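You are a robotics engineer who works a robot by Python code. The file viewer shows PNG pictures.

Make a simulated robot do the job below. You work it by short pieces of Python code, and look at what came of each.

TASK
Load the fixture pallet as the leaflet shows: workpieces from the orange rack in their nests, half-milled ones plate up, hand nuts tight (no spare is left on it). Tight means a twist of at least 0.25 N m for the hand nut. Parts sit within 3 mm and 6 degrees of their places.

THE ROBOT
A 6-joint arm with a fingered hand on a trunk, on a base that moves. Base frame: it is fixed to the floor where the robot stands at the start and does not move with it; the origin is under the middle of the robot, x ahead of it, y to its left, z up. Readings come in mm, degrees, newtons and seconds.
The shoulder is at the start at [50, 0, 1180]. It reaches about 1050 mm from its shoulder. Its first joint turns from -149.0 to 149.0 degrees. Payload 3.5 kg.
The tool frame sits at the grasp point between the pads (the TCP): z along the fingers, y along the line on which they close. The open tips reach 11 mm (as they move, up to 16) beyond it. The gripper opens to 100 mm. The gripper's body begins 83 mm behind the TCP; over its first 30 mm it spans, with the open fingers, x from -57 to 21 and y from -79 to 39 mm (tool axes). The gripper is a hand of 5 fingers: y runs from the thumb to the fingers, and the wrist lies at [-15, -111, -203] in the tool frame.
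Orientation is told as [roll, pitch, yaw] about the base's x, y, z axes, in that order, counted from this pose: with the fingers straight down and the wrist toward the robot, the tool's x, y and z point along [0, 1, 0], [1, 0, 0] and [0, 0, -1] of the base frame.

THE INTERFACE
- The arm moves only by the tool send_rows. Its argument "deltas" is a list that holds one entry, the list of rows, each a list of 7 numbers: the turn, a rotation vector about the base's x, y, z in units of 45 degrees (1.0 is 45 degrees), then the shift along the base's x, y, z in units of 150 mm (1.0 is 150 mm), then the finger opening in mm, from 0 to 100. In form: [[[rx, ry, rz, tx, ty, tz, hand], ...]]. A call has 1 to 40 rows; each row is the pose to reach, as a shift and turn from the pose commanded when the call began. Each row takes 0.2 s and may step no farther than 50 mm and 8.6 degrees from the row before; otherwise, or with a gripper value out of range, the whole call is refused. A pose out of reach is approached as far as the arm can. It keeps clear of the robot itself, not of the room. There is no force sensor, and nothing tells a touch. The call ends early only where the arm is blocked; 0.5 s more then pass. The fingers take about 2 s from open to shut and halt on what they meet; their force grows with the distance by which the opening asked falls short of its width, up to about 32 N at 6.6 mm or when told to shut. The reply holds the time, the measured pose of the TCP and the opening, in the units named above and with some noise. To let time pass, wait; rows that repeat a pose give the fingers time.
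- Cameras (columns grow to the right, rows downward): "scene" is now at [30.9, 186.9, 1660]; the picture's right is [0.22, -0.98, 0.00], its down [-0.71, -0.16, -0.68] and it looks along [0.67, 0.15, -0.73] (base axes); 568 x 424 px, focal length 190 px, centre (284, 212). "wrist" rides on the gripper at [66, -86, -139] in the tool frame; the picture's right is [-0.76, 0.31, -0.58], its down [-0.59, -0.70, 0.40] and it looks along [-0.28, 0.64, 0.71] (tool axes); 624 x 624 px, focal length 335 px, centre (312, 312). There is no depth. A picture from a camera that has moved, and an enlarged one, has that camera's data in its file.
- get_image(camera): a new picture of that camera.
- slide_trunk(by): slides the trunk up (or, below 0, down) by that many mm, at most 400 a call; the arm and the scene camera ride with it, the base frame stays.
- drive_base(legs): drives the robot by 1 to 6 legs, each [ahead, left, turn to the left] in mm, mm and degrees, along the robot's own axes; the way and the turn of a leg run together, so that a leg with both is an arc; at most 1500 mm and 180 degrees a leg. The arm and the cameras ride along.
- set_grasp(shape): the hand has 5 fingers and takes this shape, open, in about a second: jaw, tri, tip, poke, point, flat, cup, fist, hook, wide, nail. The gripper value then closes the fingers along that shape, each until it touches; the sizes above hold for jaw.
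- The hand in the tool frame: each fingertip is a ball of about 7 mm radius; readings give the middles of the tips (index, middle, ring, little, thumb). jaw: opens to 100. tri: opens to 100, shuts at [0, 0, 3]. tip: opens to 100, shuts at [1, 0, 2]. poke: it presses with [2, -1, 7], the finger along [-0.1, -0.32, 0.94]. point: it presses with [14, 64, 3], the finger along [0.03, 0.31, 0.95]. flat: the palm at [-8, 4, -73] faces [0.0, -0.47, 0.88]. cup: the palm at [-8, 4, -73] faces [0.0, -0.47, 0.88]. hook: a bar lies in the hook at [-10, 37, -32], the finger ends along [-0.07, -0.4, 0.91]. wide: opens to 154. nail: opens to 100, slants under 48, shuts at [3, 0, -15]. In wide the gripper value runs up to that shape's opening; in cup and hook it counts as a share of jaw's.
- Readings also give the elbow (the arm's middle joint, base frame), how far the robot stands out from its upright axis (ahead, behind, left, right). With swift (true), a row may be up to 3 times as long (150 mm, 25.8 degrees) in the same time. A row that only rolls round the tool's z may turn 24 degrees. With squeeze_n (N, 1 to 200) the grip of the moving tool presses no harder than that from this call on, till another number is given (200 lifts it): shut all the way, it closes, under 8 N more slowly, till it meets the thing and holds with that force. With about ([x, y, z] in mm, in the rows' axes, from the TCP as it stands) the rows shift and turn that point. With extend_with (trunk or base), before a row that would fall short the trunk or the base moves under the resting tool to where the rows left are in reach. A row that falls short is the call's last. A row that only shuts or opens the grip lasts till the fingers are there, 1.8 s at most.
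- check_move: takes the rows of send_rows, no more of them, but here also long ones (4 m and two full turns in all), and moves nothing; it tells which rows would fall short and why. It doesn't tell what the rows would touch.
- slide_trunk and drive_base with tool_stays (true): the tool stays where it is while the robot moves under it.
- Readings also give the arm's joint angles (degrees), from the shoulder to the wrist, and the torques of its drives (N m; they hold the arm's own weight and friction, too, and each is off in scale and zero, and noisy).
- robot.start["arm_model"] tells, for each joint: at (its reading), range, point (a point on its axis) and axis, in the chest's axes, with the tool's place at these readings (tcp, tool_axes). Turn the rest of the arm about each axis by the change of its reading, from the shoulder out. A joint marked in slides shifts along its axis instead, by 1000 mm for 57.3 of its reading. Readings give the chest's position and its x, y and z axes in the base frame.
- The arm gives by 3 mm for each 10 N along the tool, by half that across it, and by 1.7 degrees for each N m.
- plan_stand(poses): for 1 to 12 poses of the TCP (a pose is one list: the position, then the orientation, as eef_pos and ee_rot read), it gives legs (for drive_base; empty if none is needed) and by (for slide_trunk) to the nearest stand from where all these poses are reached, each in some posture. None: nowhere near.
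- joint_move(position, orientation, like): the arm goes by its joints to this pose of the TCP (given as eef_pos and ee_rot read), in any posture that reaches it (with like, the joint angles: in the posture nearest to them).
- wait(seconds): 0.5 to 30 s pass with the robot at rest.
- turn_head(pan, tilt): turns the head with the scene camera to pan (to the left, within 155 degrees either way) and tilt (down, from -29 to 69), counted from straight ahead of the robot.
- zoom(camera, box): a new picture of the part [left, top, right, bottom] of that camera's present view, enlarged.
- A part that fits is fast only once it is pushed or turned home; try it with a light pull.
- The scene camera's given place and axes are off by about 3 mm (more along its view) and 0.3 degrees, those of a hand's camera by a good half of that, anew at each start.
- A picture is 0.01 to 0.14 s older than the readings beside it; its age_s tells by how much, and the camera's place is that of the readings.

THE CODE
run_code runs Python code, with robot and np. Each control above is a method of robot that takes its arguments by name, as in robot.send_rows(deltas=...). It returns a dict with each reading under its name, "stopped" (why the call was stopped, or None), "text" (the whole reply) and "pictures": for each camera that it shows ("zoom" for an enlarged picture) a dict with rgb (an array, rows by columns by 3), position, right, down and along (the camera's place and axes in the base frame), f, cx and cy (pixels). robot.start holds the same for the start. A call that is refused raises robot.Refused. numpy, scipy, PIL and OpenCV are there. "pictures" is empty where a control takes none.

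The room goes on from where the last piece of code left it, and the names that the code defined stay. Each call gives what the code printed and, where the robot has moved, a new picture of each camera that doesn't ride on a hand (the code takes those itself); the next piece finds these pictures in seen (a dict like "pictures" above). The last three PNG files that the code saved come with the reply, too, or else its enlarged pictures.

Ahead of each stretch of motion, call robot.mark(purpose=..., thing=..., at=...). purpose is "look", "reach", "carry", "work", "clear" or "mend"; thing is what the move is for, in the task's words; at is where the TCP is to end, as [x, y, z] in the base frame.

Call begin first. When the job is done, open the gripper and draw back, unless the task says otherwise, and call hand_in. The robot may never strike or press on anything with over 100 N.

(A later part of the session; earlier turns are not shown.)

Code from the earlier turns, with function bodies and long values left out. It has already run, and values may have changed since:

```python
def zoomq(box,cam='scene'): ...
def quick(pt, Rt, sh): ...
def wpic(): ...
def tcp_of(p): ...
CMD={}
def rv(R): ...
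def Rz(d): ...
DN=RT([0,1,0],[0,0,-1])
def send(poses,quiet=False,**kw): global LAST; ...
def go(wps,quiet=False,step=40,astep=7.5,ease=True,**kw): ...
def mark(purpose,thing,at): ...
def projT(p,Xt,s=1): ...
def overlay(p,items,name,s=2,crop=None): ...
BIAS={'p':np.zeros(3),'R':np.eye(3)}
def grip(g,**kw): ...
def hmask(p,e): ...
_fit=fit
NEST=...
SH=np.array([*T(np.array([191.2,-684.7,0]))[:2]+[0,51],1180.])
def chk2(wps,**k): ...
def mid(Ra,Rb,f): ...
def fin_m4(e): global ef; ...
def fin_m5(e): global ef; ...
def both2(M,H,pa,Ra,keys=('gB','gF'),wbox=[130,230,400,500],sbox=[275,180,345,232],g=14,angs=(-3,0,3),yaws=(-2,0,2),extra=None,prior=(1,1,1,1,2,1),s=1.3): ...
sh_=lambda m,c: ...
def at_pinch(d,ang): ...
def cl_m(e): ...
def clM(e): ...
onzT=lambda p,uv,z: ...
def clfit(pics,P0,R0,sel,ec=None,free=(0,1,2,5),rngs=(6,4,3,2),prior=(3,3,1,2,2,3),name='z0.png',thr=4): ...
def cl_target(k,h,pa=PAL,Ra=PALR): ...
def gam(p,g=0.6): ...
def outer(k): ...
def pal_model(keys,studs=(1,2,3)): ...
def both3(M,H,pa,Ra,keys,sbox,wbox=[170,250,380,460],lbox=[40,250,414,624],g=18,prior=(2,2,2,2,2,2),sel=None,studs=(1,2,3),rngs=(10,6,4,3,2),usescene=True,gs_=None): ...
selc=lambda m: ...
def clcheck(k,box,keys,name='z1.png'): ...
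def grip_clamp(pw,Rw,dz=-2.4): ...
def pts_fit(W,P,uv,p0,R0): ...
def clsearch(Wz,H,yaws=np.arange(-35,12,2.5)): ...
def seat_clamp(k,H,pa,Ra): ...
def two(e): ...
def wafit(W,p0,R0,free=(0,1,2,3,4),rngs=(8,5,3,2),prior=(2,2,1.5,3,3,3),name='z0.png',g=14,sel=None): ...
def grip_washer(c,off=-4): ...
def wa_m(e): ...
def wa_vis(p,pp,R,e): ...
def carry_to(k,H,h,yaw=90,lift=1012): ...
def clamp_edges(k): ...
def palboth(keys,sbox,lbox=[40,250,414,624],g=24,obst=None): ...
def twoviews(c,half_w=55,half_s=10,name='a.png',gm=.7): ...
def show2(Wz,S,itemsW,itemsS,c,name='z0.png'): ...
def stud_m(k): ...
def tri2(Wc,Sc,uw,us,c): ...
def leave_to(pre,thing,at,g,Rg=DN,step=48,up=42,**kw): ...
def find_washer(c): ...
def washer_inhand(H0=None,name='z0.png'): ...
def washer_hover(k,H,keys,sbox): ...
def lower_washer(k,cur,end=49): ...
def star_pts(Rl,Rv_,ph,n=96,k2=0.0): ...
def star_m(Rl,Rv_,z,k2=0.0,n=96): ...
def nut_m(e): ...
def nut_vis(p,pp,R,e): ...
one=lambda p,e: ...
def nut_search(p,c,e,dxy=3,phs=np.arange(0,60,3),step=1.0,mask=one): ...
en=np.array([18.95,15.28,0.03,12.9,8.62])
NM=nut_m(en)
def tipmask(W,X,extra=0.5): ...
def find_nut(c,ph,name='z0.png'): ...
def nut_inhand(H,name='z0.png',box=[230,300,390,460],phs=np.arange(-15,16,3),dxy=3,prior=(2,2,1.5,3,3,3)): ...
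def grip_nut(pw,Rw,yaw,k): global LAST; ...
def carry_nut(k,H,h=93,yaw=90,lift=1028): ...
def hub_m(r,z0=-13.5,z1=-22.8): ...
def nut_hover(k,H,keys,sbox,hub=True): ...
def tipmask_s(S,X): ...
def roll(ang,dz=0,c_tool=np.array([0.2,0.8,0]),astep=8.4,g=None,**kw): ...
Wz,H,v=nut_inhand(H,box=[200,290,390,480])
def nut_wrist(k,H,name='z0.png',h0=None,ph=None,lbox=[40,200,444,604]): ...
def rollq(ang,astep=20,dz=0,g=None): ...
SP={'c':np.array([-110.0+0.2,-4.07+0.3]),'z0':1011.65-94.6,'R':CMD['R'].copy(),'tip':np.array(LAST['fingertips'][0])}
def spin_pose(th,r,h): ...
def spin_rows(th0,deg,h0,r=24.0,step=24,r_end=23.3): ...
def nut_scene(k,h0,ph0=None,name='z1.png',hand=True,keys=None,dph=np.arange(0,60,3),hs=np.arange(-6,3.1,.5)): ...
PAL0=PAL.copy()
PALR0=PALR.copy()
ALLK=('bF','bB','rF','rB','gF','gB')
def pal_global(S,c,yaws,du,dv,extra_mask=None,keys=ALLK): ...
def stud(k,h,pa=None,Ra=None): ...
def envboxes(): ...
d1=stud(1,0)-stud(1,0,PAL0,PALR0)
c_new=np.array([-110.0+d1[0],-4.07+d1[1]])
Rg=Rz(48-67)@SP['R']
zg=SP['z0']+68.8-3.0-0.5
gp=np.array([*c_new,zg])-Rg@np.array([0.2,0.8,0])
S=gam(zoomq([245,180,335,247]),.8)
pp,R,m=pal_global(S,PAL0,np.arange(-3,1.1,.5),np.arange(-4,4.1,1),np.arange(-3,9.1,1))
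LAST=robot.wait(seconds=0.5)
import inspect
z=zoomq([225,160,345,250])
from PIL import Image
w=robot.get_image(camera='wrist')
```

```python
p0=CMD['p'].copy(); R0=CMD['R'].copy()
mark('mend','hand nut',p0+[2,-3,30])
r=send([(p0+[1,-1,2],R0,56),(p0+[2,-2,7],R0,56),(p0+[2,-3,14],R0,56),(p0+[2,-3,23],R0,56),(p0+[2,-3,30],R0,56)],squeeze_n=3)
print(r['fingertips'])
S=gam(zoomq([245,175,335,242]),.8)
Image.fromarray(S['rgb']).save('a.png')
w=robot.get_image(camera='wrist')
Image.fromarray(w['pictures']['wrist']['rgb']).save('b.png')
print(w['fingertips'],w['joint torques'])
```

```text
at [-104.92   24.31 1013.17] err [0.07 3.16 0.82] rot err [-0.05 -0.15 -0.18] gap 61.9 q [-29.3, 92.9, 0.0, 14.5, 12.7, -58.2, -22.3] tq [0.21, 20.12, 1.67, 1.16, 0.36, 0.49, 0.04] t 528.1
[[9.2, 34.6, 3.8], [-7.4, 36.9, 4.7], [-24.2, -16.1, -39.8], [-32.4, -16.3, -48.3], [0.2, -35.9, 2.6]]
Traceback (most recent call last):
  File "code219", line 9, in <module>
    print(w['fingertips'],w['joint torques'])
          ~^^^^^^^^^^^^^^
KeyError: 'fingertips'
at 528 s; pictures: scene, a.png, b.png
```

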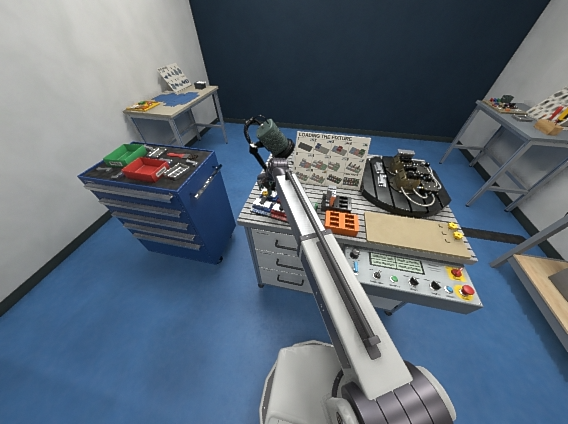

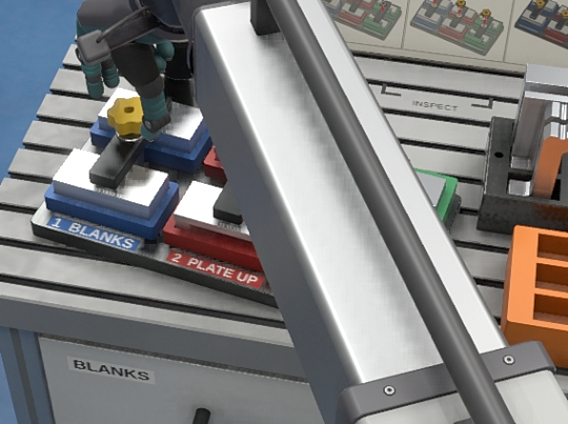

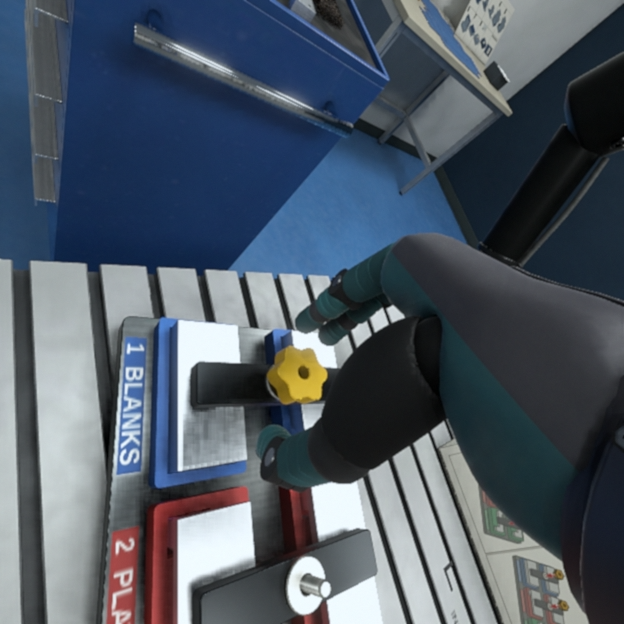

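```python
S=gam(zoomq([245,175,335,242]),.8)
pp,R,pe=pal_global(S,PAL0,np.arange(-12,-2.9,1.0),np.arange(-8,12.1,2),np.arange(10,34.1,2))
overlay(S,[(pe,pp,R)],'a.png',s=2)
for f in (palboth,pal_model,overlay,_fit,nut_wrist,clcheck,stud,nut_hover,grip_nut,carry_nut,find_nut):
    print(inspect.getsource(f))
```

```text
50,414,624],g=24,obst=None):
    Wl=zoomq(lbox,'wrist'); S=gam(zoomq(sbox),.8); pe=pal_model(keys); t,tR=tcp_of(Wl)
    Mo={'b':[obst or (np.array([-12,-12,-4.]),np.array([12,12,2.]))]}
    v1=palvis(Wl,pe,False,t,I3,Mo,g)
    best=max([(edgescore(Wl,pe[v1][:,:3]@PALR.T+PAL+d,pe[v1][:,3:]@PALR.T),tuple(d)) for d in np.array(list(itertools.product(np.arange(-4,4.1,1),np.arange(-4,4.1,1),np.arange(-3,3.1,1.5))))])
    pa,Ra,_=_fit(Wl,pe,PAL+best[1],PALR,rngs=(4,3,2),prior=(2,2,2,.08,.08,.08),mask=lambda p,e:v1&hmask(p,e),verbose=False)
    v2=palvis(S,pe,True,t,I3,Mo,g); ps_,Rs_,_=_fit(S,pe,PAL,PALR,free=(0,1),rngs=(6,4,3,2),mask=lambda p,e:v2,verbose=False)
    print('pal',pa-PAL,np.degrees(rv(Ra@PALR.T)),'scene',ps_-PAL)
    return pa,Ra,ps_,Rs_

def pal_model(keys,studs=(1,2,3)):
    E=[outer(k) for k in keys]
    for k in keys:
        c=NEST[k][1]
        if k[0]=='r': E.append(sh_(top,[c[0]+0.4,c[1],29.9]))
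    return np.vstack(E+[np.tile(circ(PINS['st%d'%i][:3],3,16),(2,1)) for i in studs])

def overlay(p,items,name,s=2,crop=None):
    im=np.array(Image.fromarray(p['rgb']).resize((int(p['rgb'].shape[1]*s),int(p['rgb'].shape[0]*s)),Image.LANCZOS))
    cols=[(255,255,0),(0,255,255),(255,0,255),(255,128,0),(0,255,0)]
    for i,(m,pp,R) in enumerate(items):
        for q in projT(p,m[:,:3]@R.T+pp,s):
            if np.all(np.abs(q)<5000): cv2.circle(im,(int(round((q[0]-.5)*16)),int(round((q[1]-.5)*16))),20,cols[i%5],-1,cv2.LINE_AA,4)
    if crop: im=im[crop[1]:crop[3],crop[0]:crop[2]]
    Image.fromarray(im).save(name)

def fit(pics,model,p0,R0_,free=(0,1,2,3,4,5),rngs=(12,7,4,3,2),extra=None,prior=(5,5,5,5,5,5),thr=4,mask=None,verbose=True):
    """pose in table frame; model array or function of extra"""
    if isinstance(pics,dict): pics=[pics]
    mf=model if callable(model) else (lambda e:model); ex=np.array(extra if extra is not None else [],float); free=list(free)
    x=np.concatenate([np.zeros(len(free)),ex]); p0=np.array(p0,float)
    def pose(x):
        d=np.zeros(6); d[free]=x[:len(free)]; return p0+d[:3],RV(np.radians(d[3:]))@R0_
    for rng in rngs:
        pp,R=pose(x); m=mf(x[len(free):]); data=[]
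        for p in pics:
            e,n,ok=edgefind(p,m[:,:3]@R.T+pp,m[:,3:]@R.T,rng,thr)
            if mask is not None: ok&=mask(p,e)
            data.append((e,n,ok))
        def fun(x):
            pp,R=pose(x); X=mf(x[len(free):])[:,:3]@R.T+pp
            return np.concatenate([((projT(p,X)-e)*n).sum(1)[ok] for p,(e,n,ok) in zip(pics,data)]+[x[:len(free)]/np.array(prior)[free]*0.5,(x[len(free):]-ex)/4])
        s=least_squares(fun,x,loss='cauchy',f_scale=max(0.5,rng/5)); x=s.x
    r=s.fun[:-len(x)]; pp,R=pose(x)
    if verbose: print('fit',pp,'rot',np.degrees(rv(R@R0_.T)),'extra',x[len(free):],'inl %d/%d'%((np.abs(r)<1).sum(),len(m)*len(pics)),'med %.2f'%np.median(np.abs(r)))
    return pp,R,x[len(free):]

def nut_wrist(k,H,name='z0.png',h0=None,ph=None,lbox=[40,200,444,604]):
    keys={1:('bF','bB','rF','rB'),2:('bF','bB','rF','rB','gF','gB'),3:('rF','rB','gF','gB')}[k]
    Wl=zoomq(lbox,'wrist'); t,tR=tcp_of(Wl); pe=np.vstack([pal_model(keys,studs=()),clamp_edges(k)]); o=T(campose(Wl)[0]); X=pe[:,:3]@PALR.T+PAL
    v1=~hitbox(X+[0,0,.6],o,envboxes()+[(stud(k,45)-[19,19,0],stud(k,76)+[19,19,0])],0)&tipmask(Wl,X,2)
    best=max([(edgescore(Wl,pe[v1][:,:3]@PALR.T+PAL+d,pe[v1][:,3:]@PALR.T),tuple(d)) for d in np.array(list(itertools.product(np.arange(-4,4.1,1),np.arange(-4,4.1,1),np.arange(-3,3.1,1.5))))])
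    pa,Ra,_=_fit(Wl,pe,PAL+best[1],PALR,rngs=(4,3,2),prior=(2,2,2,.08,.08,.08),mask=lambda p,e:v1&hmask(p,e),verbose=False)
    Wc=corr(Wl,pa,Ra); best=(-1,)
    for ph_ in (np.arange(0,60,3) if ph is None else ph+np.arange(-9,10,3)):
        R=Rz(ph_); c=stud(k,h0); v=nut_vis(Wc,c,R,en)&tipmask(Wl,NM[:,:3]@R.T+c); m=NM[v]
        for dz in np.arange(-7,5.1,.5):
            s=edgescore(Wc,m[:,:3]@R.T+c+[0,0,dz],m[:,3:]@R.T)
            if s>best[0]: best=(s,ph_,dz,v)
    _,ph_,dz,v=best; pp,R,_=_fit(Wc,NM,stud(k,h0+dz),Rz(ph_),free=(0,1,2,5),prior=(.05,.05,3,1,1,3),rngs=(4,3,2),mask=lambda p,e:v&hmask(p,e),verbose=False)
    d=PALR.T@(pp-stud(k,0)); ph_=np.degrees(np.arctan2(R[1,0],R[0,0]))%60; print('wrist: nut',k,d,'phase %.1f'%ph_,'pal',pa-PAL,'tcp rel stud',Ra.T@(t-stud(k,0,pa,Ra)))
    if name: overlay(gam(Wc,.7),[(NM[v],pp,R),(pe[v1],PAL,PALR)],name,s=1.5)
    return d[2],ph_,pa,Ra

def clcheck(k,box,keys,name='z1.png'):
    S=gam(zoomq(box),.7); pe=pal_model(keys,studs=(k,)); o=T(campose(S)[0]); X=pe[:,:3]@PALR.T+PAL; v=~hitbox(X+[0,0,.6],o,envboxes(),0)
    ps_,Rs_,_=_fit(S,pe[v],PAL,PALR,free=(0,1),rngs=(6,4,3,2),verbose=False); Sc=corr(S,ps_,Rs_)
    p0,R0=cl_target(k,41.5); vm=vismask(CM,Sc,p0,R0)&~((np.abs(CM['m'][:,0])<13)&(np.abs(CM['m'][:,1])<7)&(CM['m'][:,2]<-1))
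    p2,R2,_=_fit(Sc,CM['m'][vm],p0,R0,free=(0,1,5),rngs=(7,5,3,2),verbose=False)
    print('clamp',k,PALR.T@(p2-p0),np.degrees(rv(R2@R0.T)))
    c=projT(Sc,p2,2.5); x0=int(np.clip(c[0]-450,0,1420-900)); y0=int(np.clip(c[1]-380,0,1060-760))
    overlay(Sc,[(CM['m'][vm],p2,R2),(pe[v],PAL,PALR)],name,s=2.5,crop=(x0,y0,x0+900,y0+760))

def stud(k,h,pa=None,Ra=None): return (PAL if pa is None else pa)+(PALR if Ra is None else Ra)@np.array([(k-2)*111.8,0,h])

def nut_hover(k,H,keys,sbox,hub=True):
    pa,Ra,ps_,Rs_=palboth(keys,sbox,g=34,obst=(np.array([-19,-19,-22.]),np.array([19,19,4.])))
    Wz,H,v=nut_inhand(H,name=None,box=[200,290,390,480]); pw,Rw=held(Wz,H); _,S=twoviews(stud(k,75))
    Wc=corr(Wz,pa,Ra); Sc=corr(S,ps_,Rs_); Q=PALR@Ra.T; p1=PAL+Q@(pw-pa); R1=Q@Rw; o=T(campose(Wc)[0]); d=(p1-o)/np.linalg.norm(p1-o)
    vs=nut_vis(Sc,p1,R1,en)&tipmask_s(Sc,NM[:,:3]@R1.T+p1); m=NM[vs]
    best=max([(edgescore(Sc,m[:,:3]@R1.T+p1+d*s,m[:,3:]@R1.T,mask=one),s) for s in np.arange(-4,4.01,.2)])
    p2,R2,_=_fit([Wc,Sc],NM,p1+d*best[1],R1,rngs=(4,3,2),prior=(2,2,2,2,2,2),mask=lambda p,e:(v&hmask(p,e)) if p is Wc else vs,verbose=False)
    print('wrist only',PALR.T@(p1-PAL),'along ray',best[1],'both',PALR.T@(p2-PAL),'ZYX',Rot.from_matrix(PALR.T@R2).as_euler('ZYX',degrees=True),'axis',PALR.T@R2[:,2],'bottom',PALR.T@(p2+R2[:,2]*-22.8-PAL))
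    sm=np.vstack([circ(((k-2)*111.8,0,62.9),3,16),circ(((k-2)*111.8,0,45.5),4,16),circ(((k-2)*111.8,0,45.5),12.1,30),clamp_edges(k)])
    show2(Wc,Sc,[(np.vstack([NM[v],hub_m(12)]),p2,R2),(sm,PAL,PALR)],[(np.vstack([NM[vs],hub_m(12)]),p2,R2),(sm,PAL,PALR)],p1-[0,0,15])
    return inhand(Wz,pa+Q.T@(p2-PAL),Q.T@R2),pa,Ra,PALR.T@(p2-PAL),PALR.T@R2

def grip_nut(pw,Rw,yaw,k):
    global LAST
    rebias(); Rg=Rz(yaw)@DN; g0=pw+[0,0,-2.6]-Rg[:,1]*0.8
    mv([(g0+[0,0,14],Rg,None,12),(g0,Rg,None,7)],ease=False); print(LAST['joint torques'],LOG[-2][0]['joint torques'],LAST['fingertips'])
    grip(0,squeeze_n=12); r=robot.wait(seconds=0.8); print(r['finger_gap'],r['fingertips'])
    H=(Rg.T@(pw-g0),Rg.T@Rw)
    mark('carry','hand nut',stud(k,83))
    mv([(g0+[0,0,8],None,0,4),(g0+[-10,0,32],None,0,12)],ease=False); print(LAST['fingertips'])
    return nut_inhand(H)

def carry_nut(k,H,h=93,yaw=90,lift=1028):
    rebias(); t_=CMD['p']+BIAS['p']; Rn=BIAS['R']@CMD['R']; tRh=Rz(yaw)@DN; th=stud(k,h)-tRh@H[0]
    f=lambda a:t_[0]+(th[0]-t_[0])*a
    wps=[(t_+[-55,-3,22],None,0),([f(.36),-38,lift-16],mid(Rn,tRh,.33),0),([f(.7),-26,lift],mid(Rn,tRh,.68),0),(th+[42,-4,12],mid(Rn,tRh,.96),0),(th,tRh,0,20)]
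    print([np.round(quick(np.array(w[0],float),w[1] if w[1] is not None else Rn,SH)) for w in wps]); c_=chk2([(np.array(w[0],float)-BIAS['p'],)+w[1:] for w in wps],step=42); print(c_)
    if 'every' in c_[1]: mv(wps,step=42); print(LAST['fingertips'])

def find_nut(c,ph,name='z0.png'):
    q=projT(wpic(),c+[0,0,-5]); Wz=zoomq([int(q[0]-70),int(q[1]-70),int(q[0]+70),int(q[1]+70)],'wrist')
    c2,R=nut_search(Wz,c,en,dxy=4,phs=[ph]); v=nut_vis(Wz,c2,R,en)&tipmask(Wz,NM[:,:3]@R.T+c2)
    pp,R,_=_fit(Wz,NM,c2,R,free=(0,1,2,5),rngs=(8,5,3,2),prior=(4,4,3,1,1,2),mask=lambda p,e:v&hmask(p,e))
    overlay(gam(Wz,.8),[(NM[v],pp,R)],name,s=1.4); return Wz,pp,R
at 528 s; pictures: a.png
```

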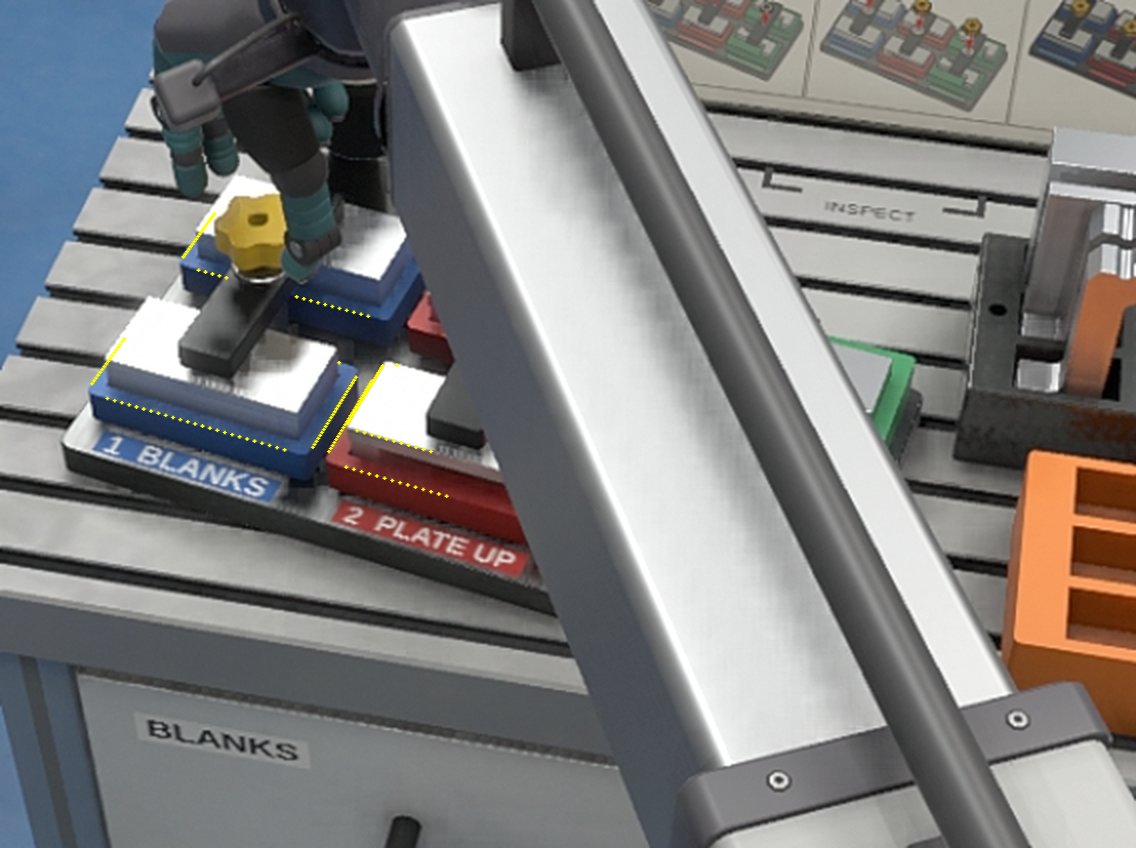

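```python
print(pp,np.degrees(rv(R))[2], pp-PAL0)
PAL=pp-np.array([0.05,0.73,0]); PALR=R.copy()
for k in (1,2,3): print(k,stud(k,0),stud(k,0,PAL0,PALR0))
print(NEST)
h,ph=nut_scene(1,68.7)
h2,ph2,pa,Ra=nut_wrist(1,None,h0=68.7,lbox=[60,240,444,624])
print(pa,np.degrees(rv(Ra)))
```

```text
[ -1.1   29.37 915.2 ] -9.251903019444676 [-2.8  30.27  0.  ]
1 [-111.5    46.61  915.2 ] [-110.1    -1.29  915.2 ]
2 [ -1.15  28.64 915.2 ] [  1.7  -0.9 915.2]
3 [109.2   10.66 915.2 ] [113.5   -0.51 915.2 ]
{'bB': (array([[-40.21, -21.59,   0.  ,   1.  ,   0.  ,   0.  ],
       [-36.86, -21.59,   0.  ,   1.  ,   0.  ,   0.  ],
       [-33.51, -21.59,   0.  ,   1.  ,   0.  ,   0.  ],
       ...,
       [-52.28, -18.78,   0.  ,   0.  ,  -1.  ,   0.  ],
       [-52.28, -20.66,   0.  ,   0.  ,  -1.  ,   0.  ],
       [-52.28, -22.54,   0.  ,   0.  ,  -1.  ,   0.  ]], shape=(200, 6)), (-111.8, 44, 14)), 'bF': (array([[-40.21, -21.59,   0.  ,   1.  ,   0.  ,   0.  ],
       [-36.86, -21.59,   0.  ,   1.  ,   0.  ,   0.  ],
       [-33.51, -21.59,   0.  ,   1.  ,   0.  ,   0.  ],
       ...,
       [-52.28, -18.78,   0.  ,   0.  ,  -1.  ,   0.  ],
       [-52.28, -20.66,   0.  ,   0.  ,  -1.  ,   0.  ],
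       [-52.28, -22.54,   0.  ,   0.  ,  -1.  ,   0.  ]], shape=(200, 6)), (-111.8, -44, 14)), 'rB': (array([[-44.64,   0.56,   0.  ,   0.  ,  -1.  ,   0.  ],
       [-44.64,  -1.58,   0.  ,   0.  ,  -1.  ,   0.  ],
       [-44.64,  -3.71,   0.  ,   0.  ,  -1.  ,   0.  ],
       ...,
       [-52.25, -18.73,   0.  ,   0.  ,  -1.  ,   0.  ],
       [-52.25, -20.61,   0.  ,   0.  ,  -1.  ,   0.  ],
       [-52.25, -22.48,   0.  ,   0.  ,  -1.  ,   0.  ]], shape=(199, 6)), (0, 44.2, 14)), 'rF': (array([[-44.64,   0.56,   0.  ,   0.  ,  -1.  ,   0.  ],
       [-44.64,  -1.58,   0.  ,   0.  ,  -1.  ,   0.  ],
       [-44.64,  -3.71,   0.  ,   0.  ,  -1.  ,   0.  ],
       ...,
       [-52.25, -18.73,   0.  ,   0.  ,  -1.  ,   0.  ],
       [-52.25, -20.61,   0.  ,   0.  ,  -1.  ,   0.  ],
       [-52.25, -22.48,   0.  ,   0.  ,  -1.  ,   0.  ]], shape=(199, 6)), (0, -43.8, 14)), 'gB': (array([[-44.63,  -0.64,   0.  ,   0.  ,   1.  ,   0.  ],
       [-44.63,   1.48,   0.  ,   0.  ,   1.  ,   0.  ],
       [-44.63,   3.6 ,   0.  ,   0.  ,   1.  ,   0.  ],
       ...,
       [-52.25, -18.73,   0.  ,   0.  ,  -1.  ,   0.  ],
       [-52.25, -20.61,   0.  ,   0.  ,  -1.  ,   0.  ],
       [-52.25, -22.48,   0.  ,   0.  ,  -1.  ,   0.  ]], shape=(199, 6)), (111.75, 44.5, 19.5)), 'gF': (array([[-44.63,  -0.64,   0.  ,   0.  ,   1.  ,   0.  ],
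       [-44.63,   1.48,   0.  ,   0.  ,   1.  ,   0.  ],
       [-44.63,   3.6 ,   0.  ,   0.  ,   1.  ,   0.  ],
       ...,
       [-52.25, -18.73,   0.  ,   0.  ,  -1.  ,   0.  ],
       [-52.25, -20.61,   0.  ,   0.  ,  -1.  ,   0.  ],
       [-52.25, -22.48,   0.  ,   0.  ,  -1.  ,   0.  ]], shape=(199, 6)), (111.75, -43.5, 19.5))}
nut 1 du -0.56 top 69.62 phase 19.6 score 49 n 110 pal n 138 [0.53 0.8  0.  ]
wrist: nut 1 [-0.72 -0.12 69.99] phase 19.0 pal [ 0.37  1.3  -0.78] tcp rel stud [  9.11 -21.66  98.06]
[ -0.78  29.94 914.42] [-0.05  0.38 -8.82]
at 528 s; pictures: z1.png, z0.png
```

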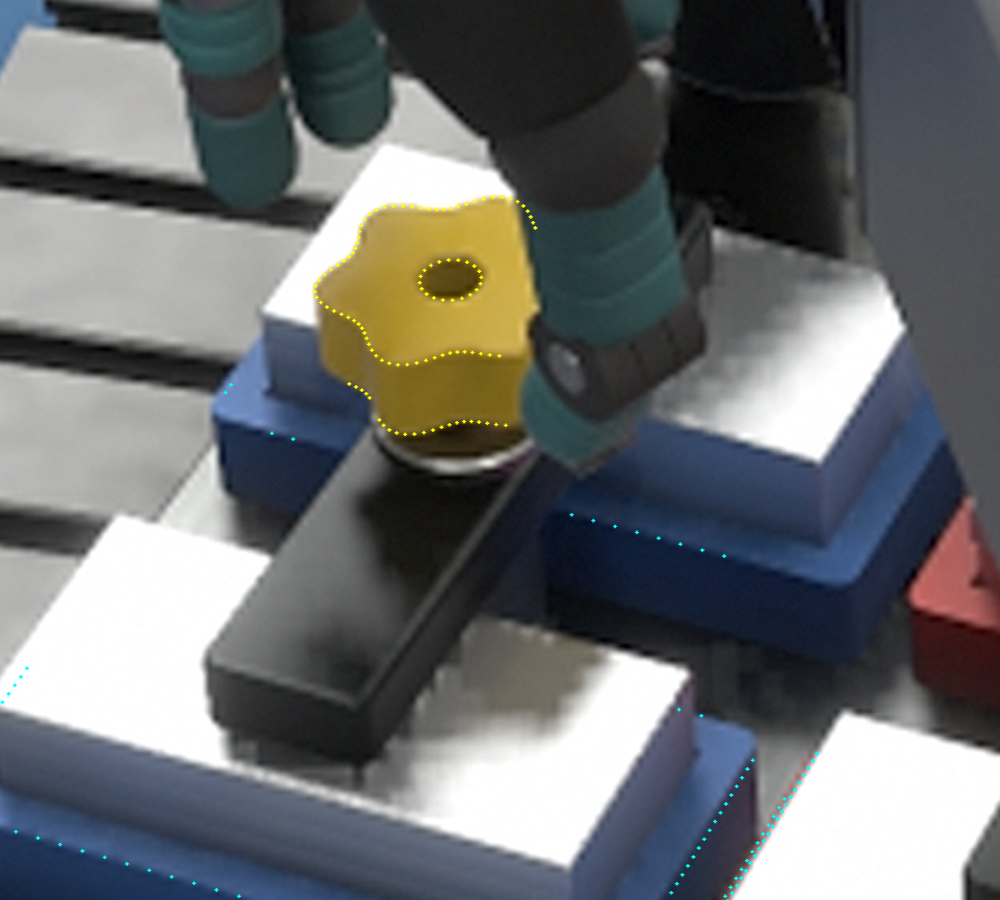

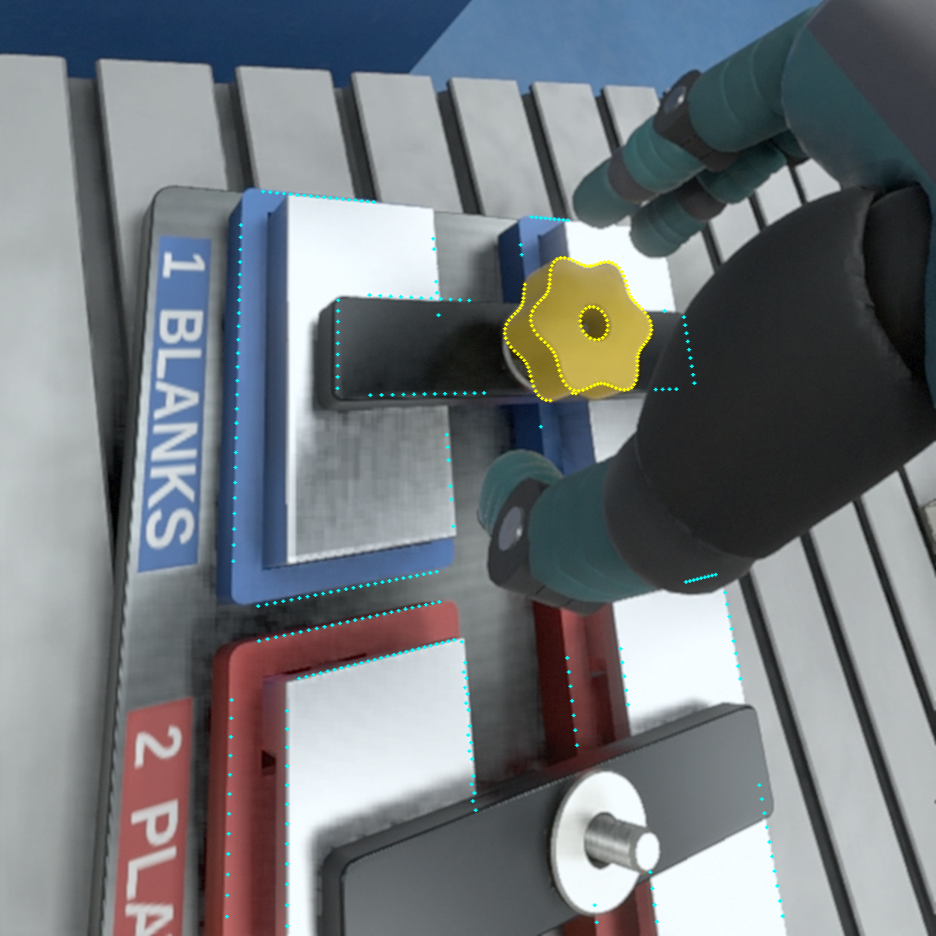

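```python
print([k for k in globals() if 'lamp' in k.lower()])
OFF=np.array([0.1,-2.78,0])
c1=stud(1,0)+OFF; zg=SP['z0']+68.9-3.8
Rh=BIAS['R'].T@Rz(-11)@DN
ph_=np.array([c1[0],c1[1]+29,zg])-Rh@np.array([0.9,35.75,0]); ph_[2]=zg
print(ph_,quick(ph_,Rh,SH))
p0=CMD['p'].copy(); R0=CMD['R'].copy()
wps=[(ph_+[0,-2,24],mid(R0,Rh,.93),56),(ph_+[0,0,12],Rh,56,12),(ph_,Rh,56,7)]
print(chk2(wps))
mark('mend','fixture pallet',ph_+[0,-50,0])
go(wps[:2],squeeze_n=200)
print(LAST['fingertips'])
w=zoomq([60,200,444,584],'wrist'); Image.fromarray(gam(w,.8)['rgb']).save('b.png')
```

```text
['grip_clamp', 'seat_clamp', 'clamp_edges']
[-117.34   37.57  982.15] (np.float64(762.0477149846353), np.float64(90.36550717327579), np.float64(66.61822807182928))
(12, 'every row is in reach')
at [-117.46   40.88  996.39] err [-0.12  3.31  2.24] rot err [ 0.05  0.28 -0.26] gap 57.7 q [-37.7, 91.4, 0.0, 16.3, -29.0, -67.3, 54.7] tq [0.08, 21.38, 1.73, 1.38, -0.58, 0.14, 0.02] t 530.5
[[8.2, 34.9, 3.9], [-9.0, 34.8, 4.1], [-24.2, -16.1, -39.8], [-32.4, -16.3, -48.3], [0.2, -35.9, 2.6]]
at 531 s; pictures: scene, b.png
```

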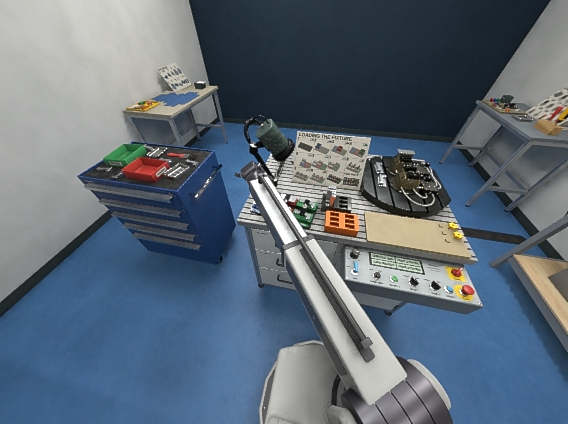

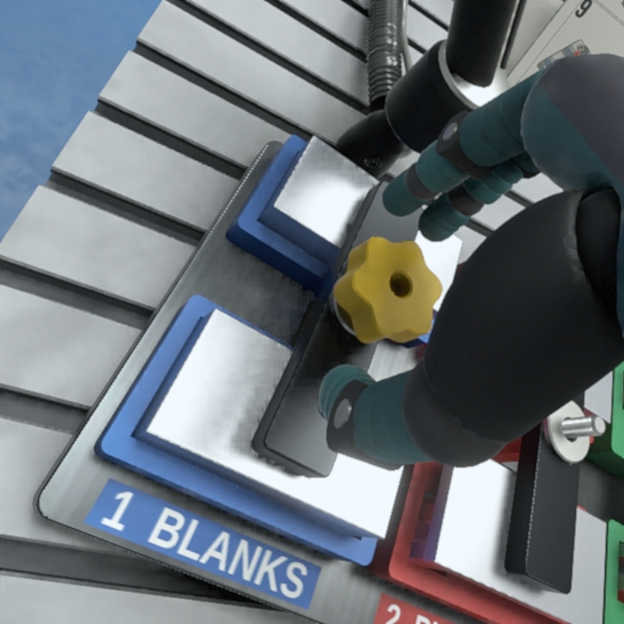

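```python
def nut_tool(c,ph,name='z0.png',dxy=4):
    q=projT(wpic(),c+[0,0,-5]); Wz=zoomq([int(q[0]-70),int(q[1]-70),int(q[0]+70),int(q[1]+70)],'wrist')
    c2,R=nut_search(Wz,c,en,dxy=dxy,phs=ph); v=nut_vis(Wz,c2,R,en)&tipmask(Wz,NM[:,:3]@R.T+c2)
    pp,R,_=_fit(Wz,NM,c2,R,free=(0,1,2,5),rngs=(8,5,3,2),prior=(4,4,1,1,1,2),mask=lambda p,e:v&hmask(p,e),verbose=False)
    t,tR=tcp_of(Wz)
    if name: overlay(gam(Wz,.8),[(NM[v],pp,R)],name,s=1.2)
    ph_=np.degrees(np.arctan2(R[1,0],R[0,0]))%60
    print('nut',pp,'phase %.1f'%ph_,'nut-tcp (table)',pp-t,'in tool',tR.T@(pp-t)); return pp,ph_,t,tR
pp,ph,t,tR=nut_tool(stud(1,69.3)+[0.3,1,0],[19.3])
ft=np.array(LAST['fingertips']); print([ (t+tR@f-pp) for f in ft[[0,1,4]]])
h2,ph2,pa,Ra=nut_wrist(1,None,h0=68.7,lbox=[30,200,454,624],name='z1.png')
```

```text
nut [-110.12   48.1   985.91] phase 19.3 nut-tcp (table) [  7.33   7.22 -10.48] in tool [-5.91  8.5  10.41]
[array([-8.6 , 28.62,  6.73]), array([ 8.24, 25.17,  6.31]), array([-14.57, -42.38,   7.83])]
wrist: nut 1 [-0.08  0.51 68.29] phase 18.7 pal [1.26 1.64 2.04] tcp rel stud [-6.24 -7.78 78.77]
at 531 s; pictures: z0.png, z1.png
```

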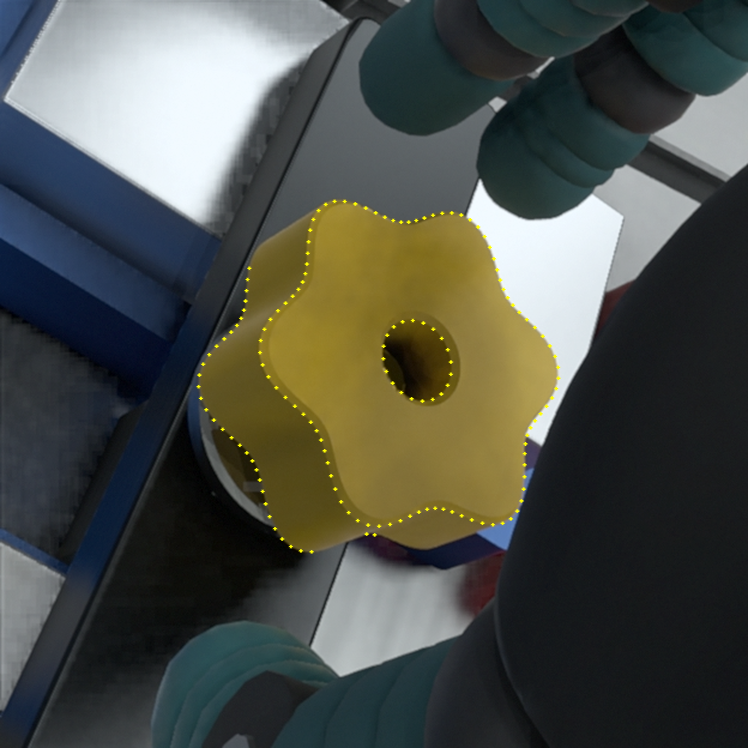

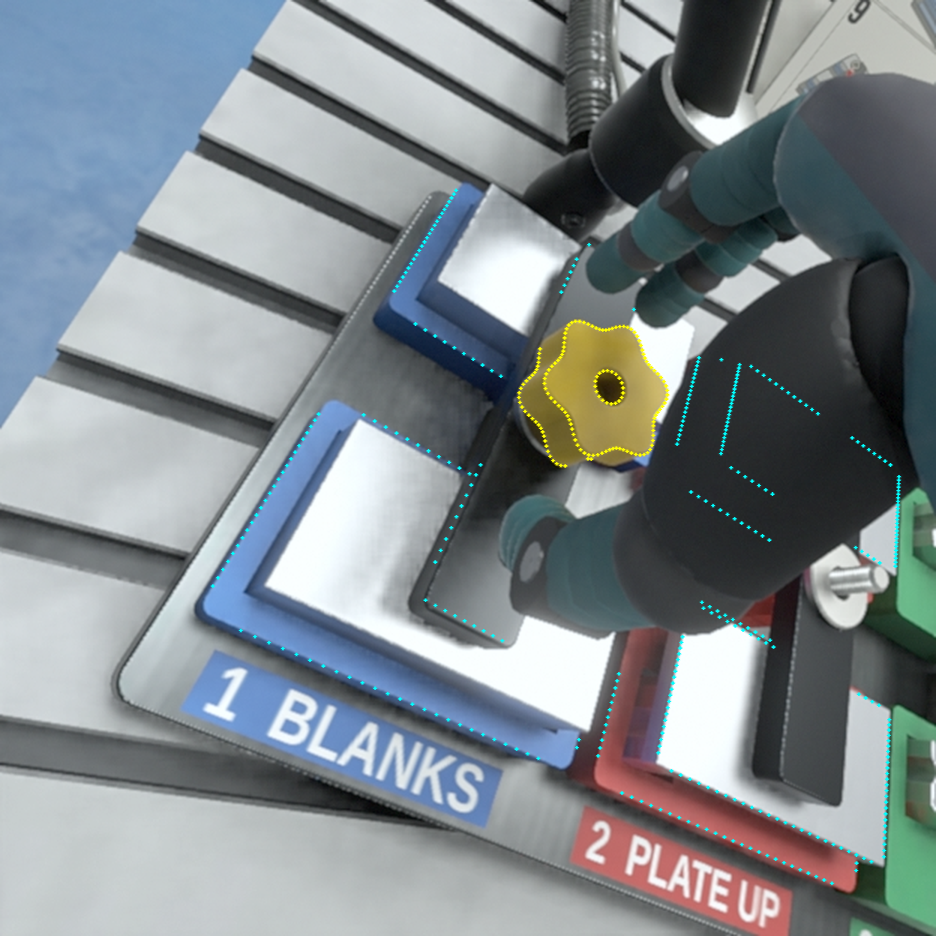

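```python
p0=CMD['p'].copy(); R0=CMD['R'].copy()
mid_t=np.array([-0.4,34.85,4.0]); m0=p0+R0@mid_t
def hookp(dv,dz,dyaw,du=0):
    R=Rz(dyaw)@R0; return (m0+[du,dv,dz]-R@mid_t,R,56)
ps=[hookp(2,-4,1),hookp(2,-10,2),hookp(0.5,-13,3),hookp(-3,-13.3,3)]+[hookp(-3-5*i,-13.3,3+0.6*i,0.1*i) for i in range(1,6)]
r=send(ps); print(r['fingertips'])
w=zoomq([30,200,454,624],'wrist'); Image.fromarray(gam(w,.8)['rgb']).save('b.png')
```

```text
at [-110.69   20.84  982.63] err [ 2.54 11.82  1.78] rot err [ 0.24  0.18 -0.16] gap 68.1 q [-37.6, 90.4, 0.0, 14.6, -26.9, -63.2, 49.2] tq [-10.81, 16.84, 1.87, -20.34, 2.39, -3.16, -0.25] t 532.8
[[10.0, 46.6, 2.4], [-8.7, 45.1, 3.3], [-24.2, -16.1, -39.8], [-32.4, -16.3, -48.3], [0.2, -35.9, 2.6]]
at 533 s; pictures: scene, b.png
```

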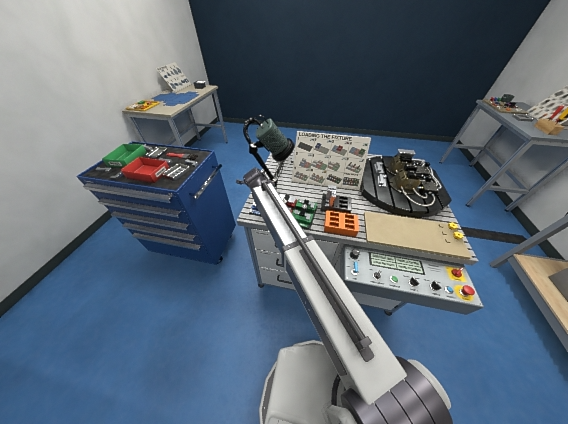

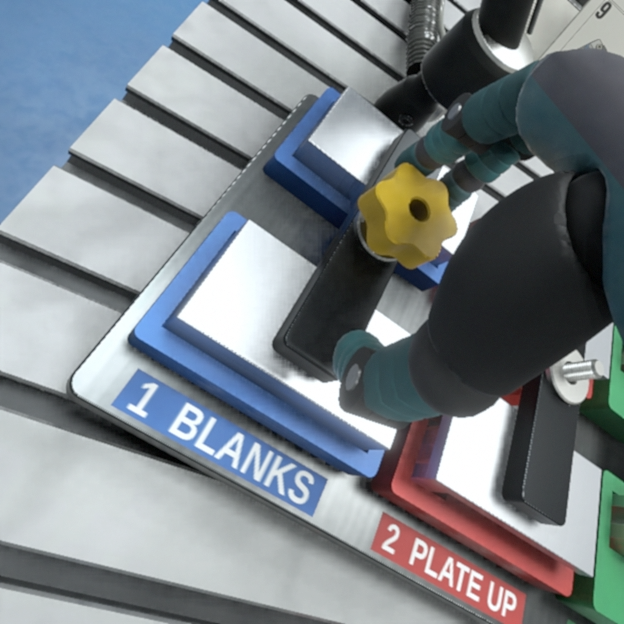

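```python
def palnow(yaws,du,dv,box=[245,175,335,242],name='a.png',keys=ALLK):
    S=gam(zoomq(box),.8); pp,R,pe=pal_global(S,PAL0,yaws,du,dv,keys=keys)
    if name: overlay(S,[(pe,pp,R)],name,s=2)
    pp=pp-np.array([0.05,0.73,0]); print('studs',[ (stud(k,0,pp,R)-stud(k,0,PAL0,PALR0))[:2] for k in (1,2,3)]); return pp,R
pp,R=palnow(np.arange(-10,-5.9,1.0),np.arange(-6,4.1,2),np.arange(18,32.1,2))
```

```text
fit [ -3.87  17.72 915.2 ] rot [0.   0.   0.84] extra [] inl 167/800 med 0.19
pallet [ -3.87  17.72 915.2 ] -5.161436833336934
studs [array([-5.16, 28.34]), array([-5.62, 17.89]), array([-6.07,  7.44])]
at 534 s; pictures: a.png
```

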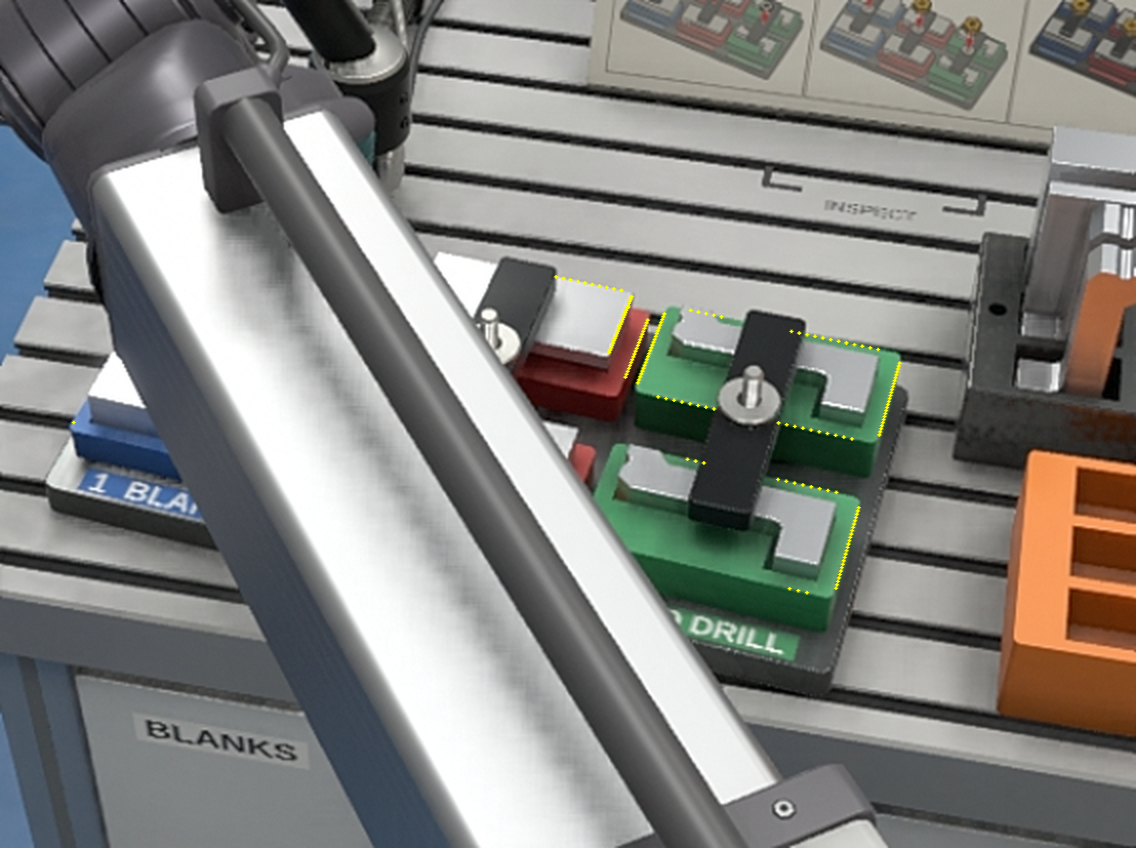

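```python
ps=[hookp(-28-4*i,-13.3,6+0.6*i,0.5+0.9*i) for i in range(1,8)]
r=send(ps); print(r['fingertips'])
r=robot.wait(seconds=1.0); print(r['fingertips'],r['joint torques'])
pp,R=palnow(np.arange(-3,1.1,1.0),np.arange(-6,4.1,2),np.arange(-4,10.1,2))
w=zoomq([30,200,454,624],'wrist'); Image.fromarray(gam(w,.8)['rgb']).save('b.png')
```

```text
at [-104.84  -18.84  982.06] err [-0.46  0.3   1.21] rot err [ 0.32 -0.14 -0.43] gap 49.2 q [-38.5, 90.3, 0.0, 12.6, -25.8, -62.3, 46.7] tq [-1.54, 19.84, 1.41, 4.67, 0.21, 1.27, 0.13] t 535.7
[[5.6, 6.8, 0.2], [-8.7, 32.7, 2.8], [-24.2, -16.1, -39.8], [-32.4, -16.3, -48.3], [0.2, -35.9, 2.6]]
[[5.8, 24.2, 3.5], [-7.7, 33.7, 3.1], [-24.2, -16.1, -39.8], [-32.4, -16.3, -48.3], [0.2, -35.9, 2.6]] [6.98, 19.95, 1.3, 25.14, -1.91, 4.31, 0.58]
fit [ -2.81   6.6  915.2 ] rot [0.   0.   0.45] extra [] inl 105/800 med 0.88
pallet [ -2.81   6.6  915.2 ] -0.5478110705240302
studs [array([-4.56,  8.23]), array([-4.56,  6.77]), array([-4.57,  5.31])]
at 538 s; pictures: scene, a.png, b.png
```

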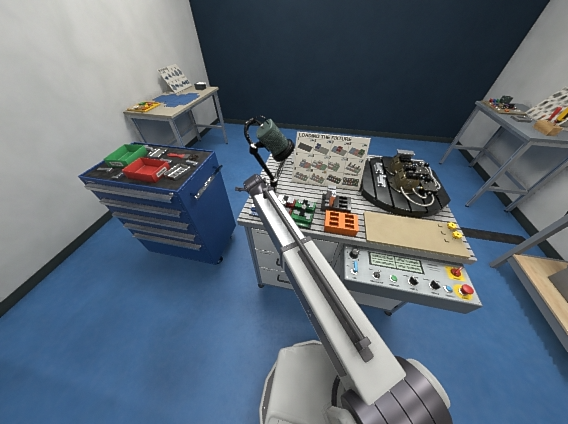

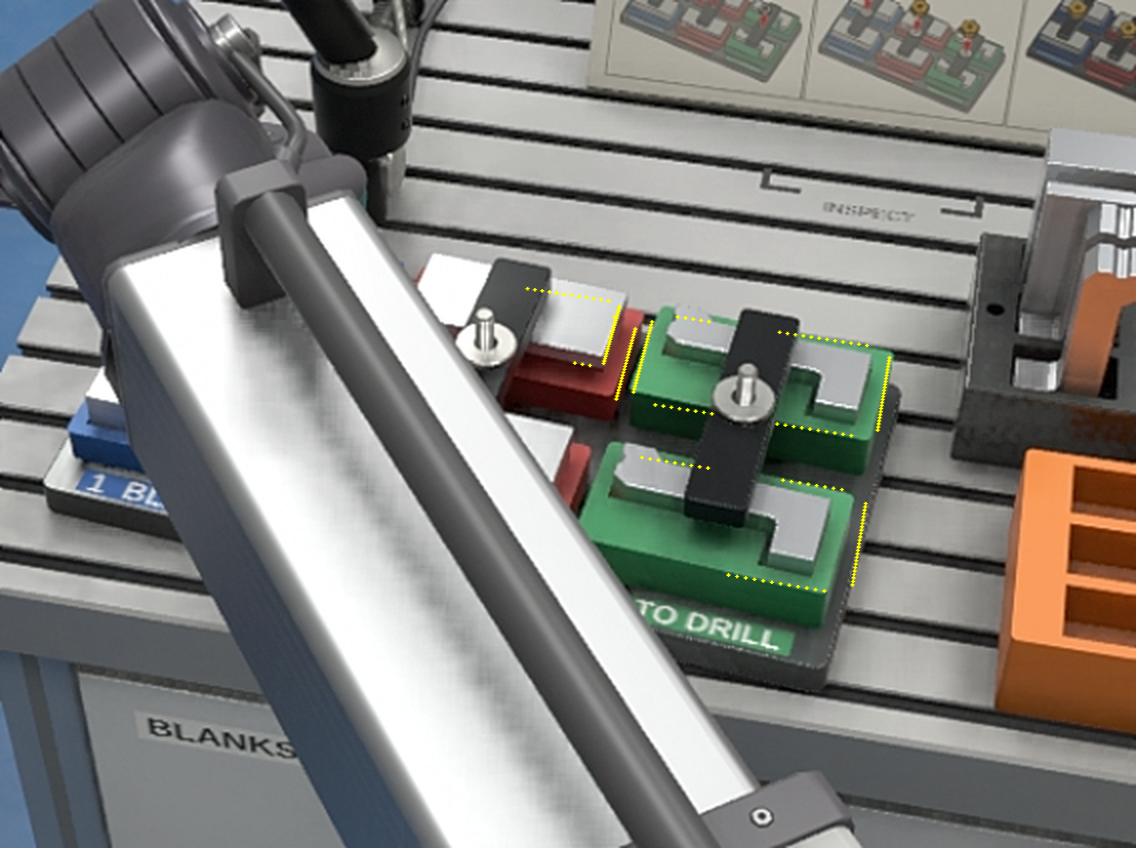

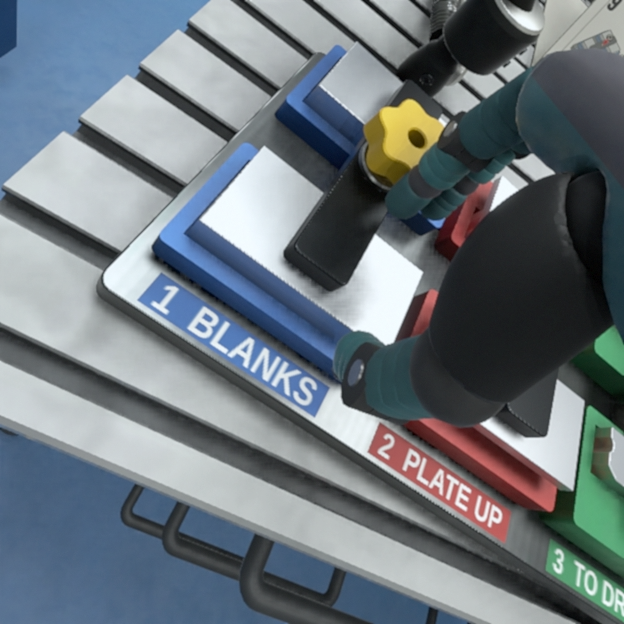

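```python
p0=CMD['p'].copy(); R0=CMD['R'].copy()
mark('mend','fixture pallet',p0+[0,-4,26])
r=send([(p0+[0,-4,2],R0,56),(p0+[0,-7,9],R0,56),(p0+[0,-7,19],R0,56),(p0+[0,-5,26],R0,56)]); print(r['fingertips'])
pp,R=palnow(np.arange(-9,-2.9,1.0),np.arange(-14,0.1,2),np.arange(10,26.1,2))
w=zoomq([30,150,454,574],'wrist'); Image.fromarray(gam(w,.8)['rgb']).save('b.png')
```

```text
at [-104.8   -20.99 1006.71] err [-0.42  3.15 -0.14] rot err [ 0.18 -0.1   0.07] gap 64.4 q [-38.6, 92.5, 0.0, 12.4, -24.8, -63.9, 44.6] tq [0.03, 19.6, 1.87, 1.58, -0.55, 0.36, 0.08] t 539.0
[[9.3, 41.3, 4.1], [-8.3, 34.4, 3.5], [-24.2, -16.1, -39.8], [-32.4, -16.3, -48.3], [0.2, -35.9, 2.6]]
fit [ -5.88  18.1  915.2 ] rot [ 0.    0.   -0.07] extra [] inl 161/800 med 0.24
pallet [ -5.88  18.1  915.2 ] -5.0650710037125455
studs [array([-7.2 , 28.53]), array([-7.63, 18.27]), array([-8.07,  8.01])]
at 539 s; pictures: scene, a.png, b.png
```

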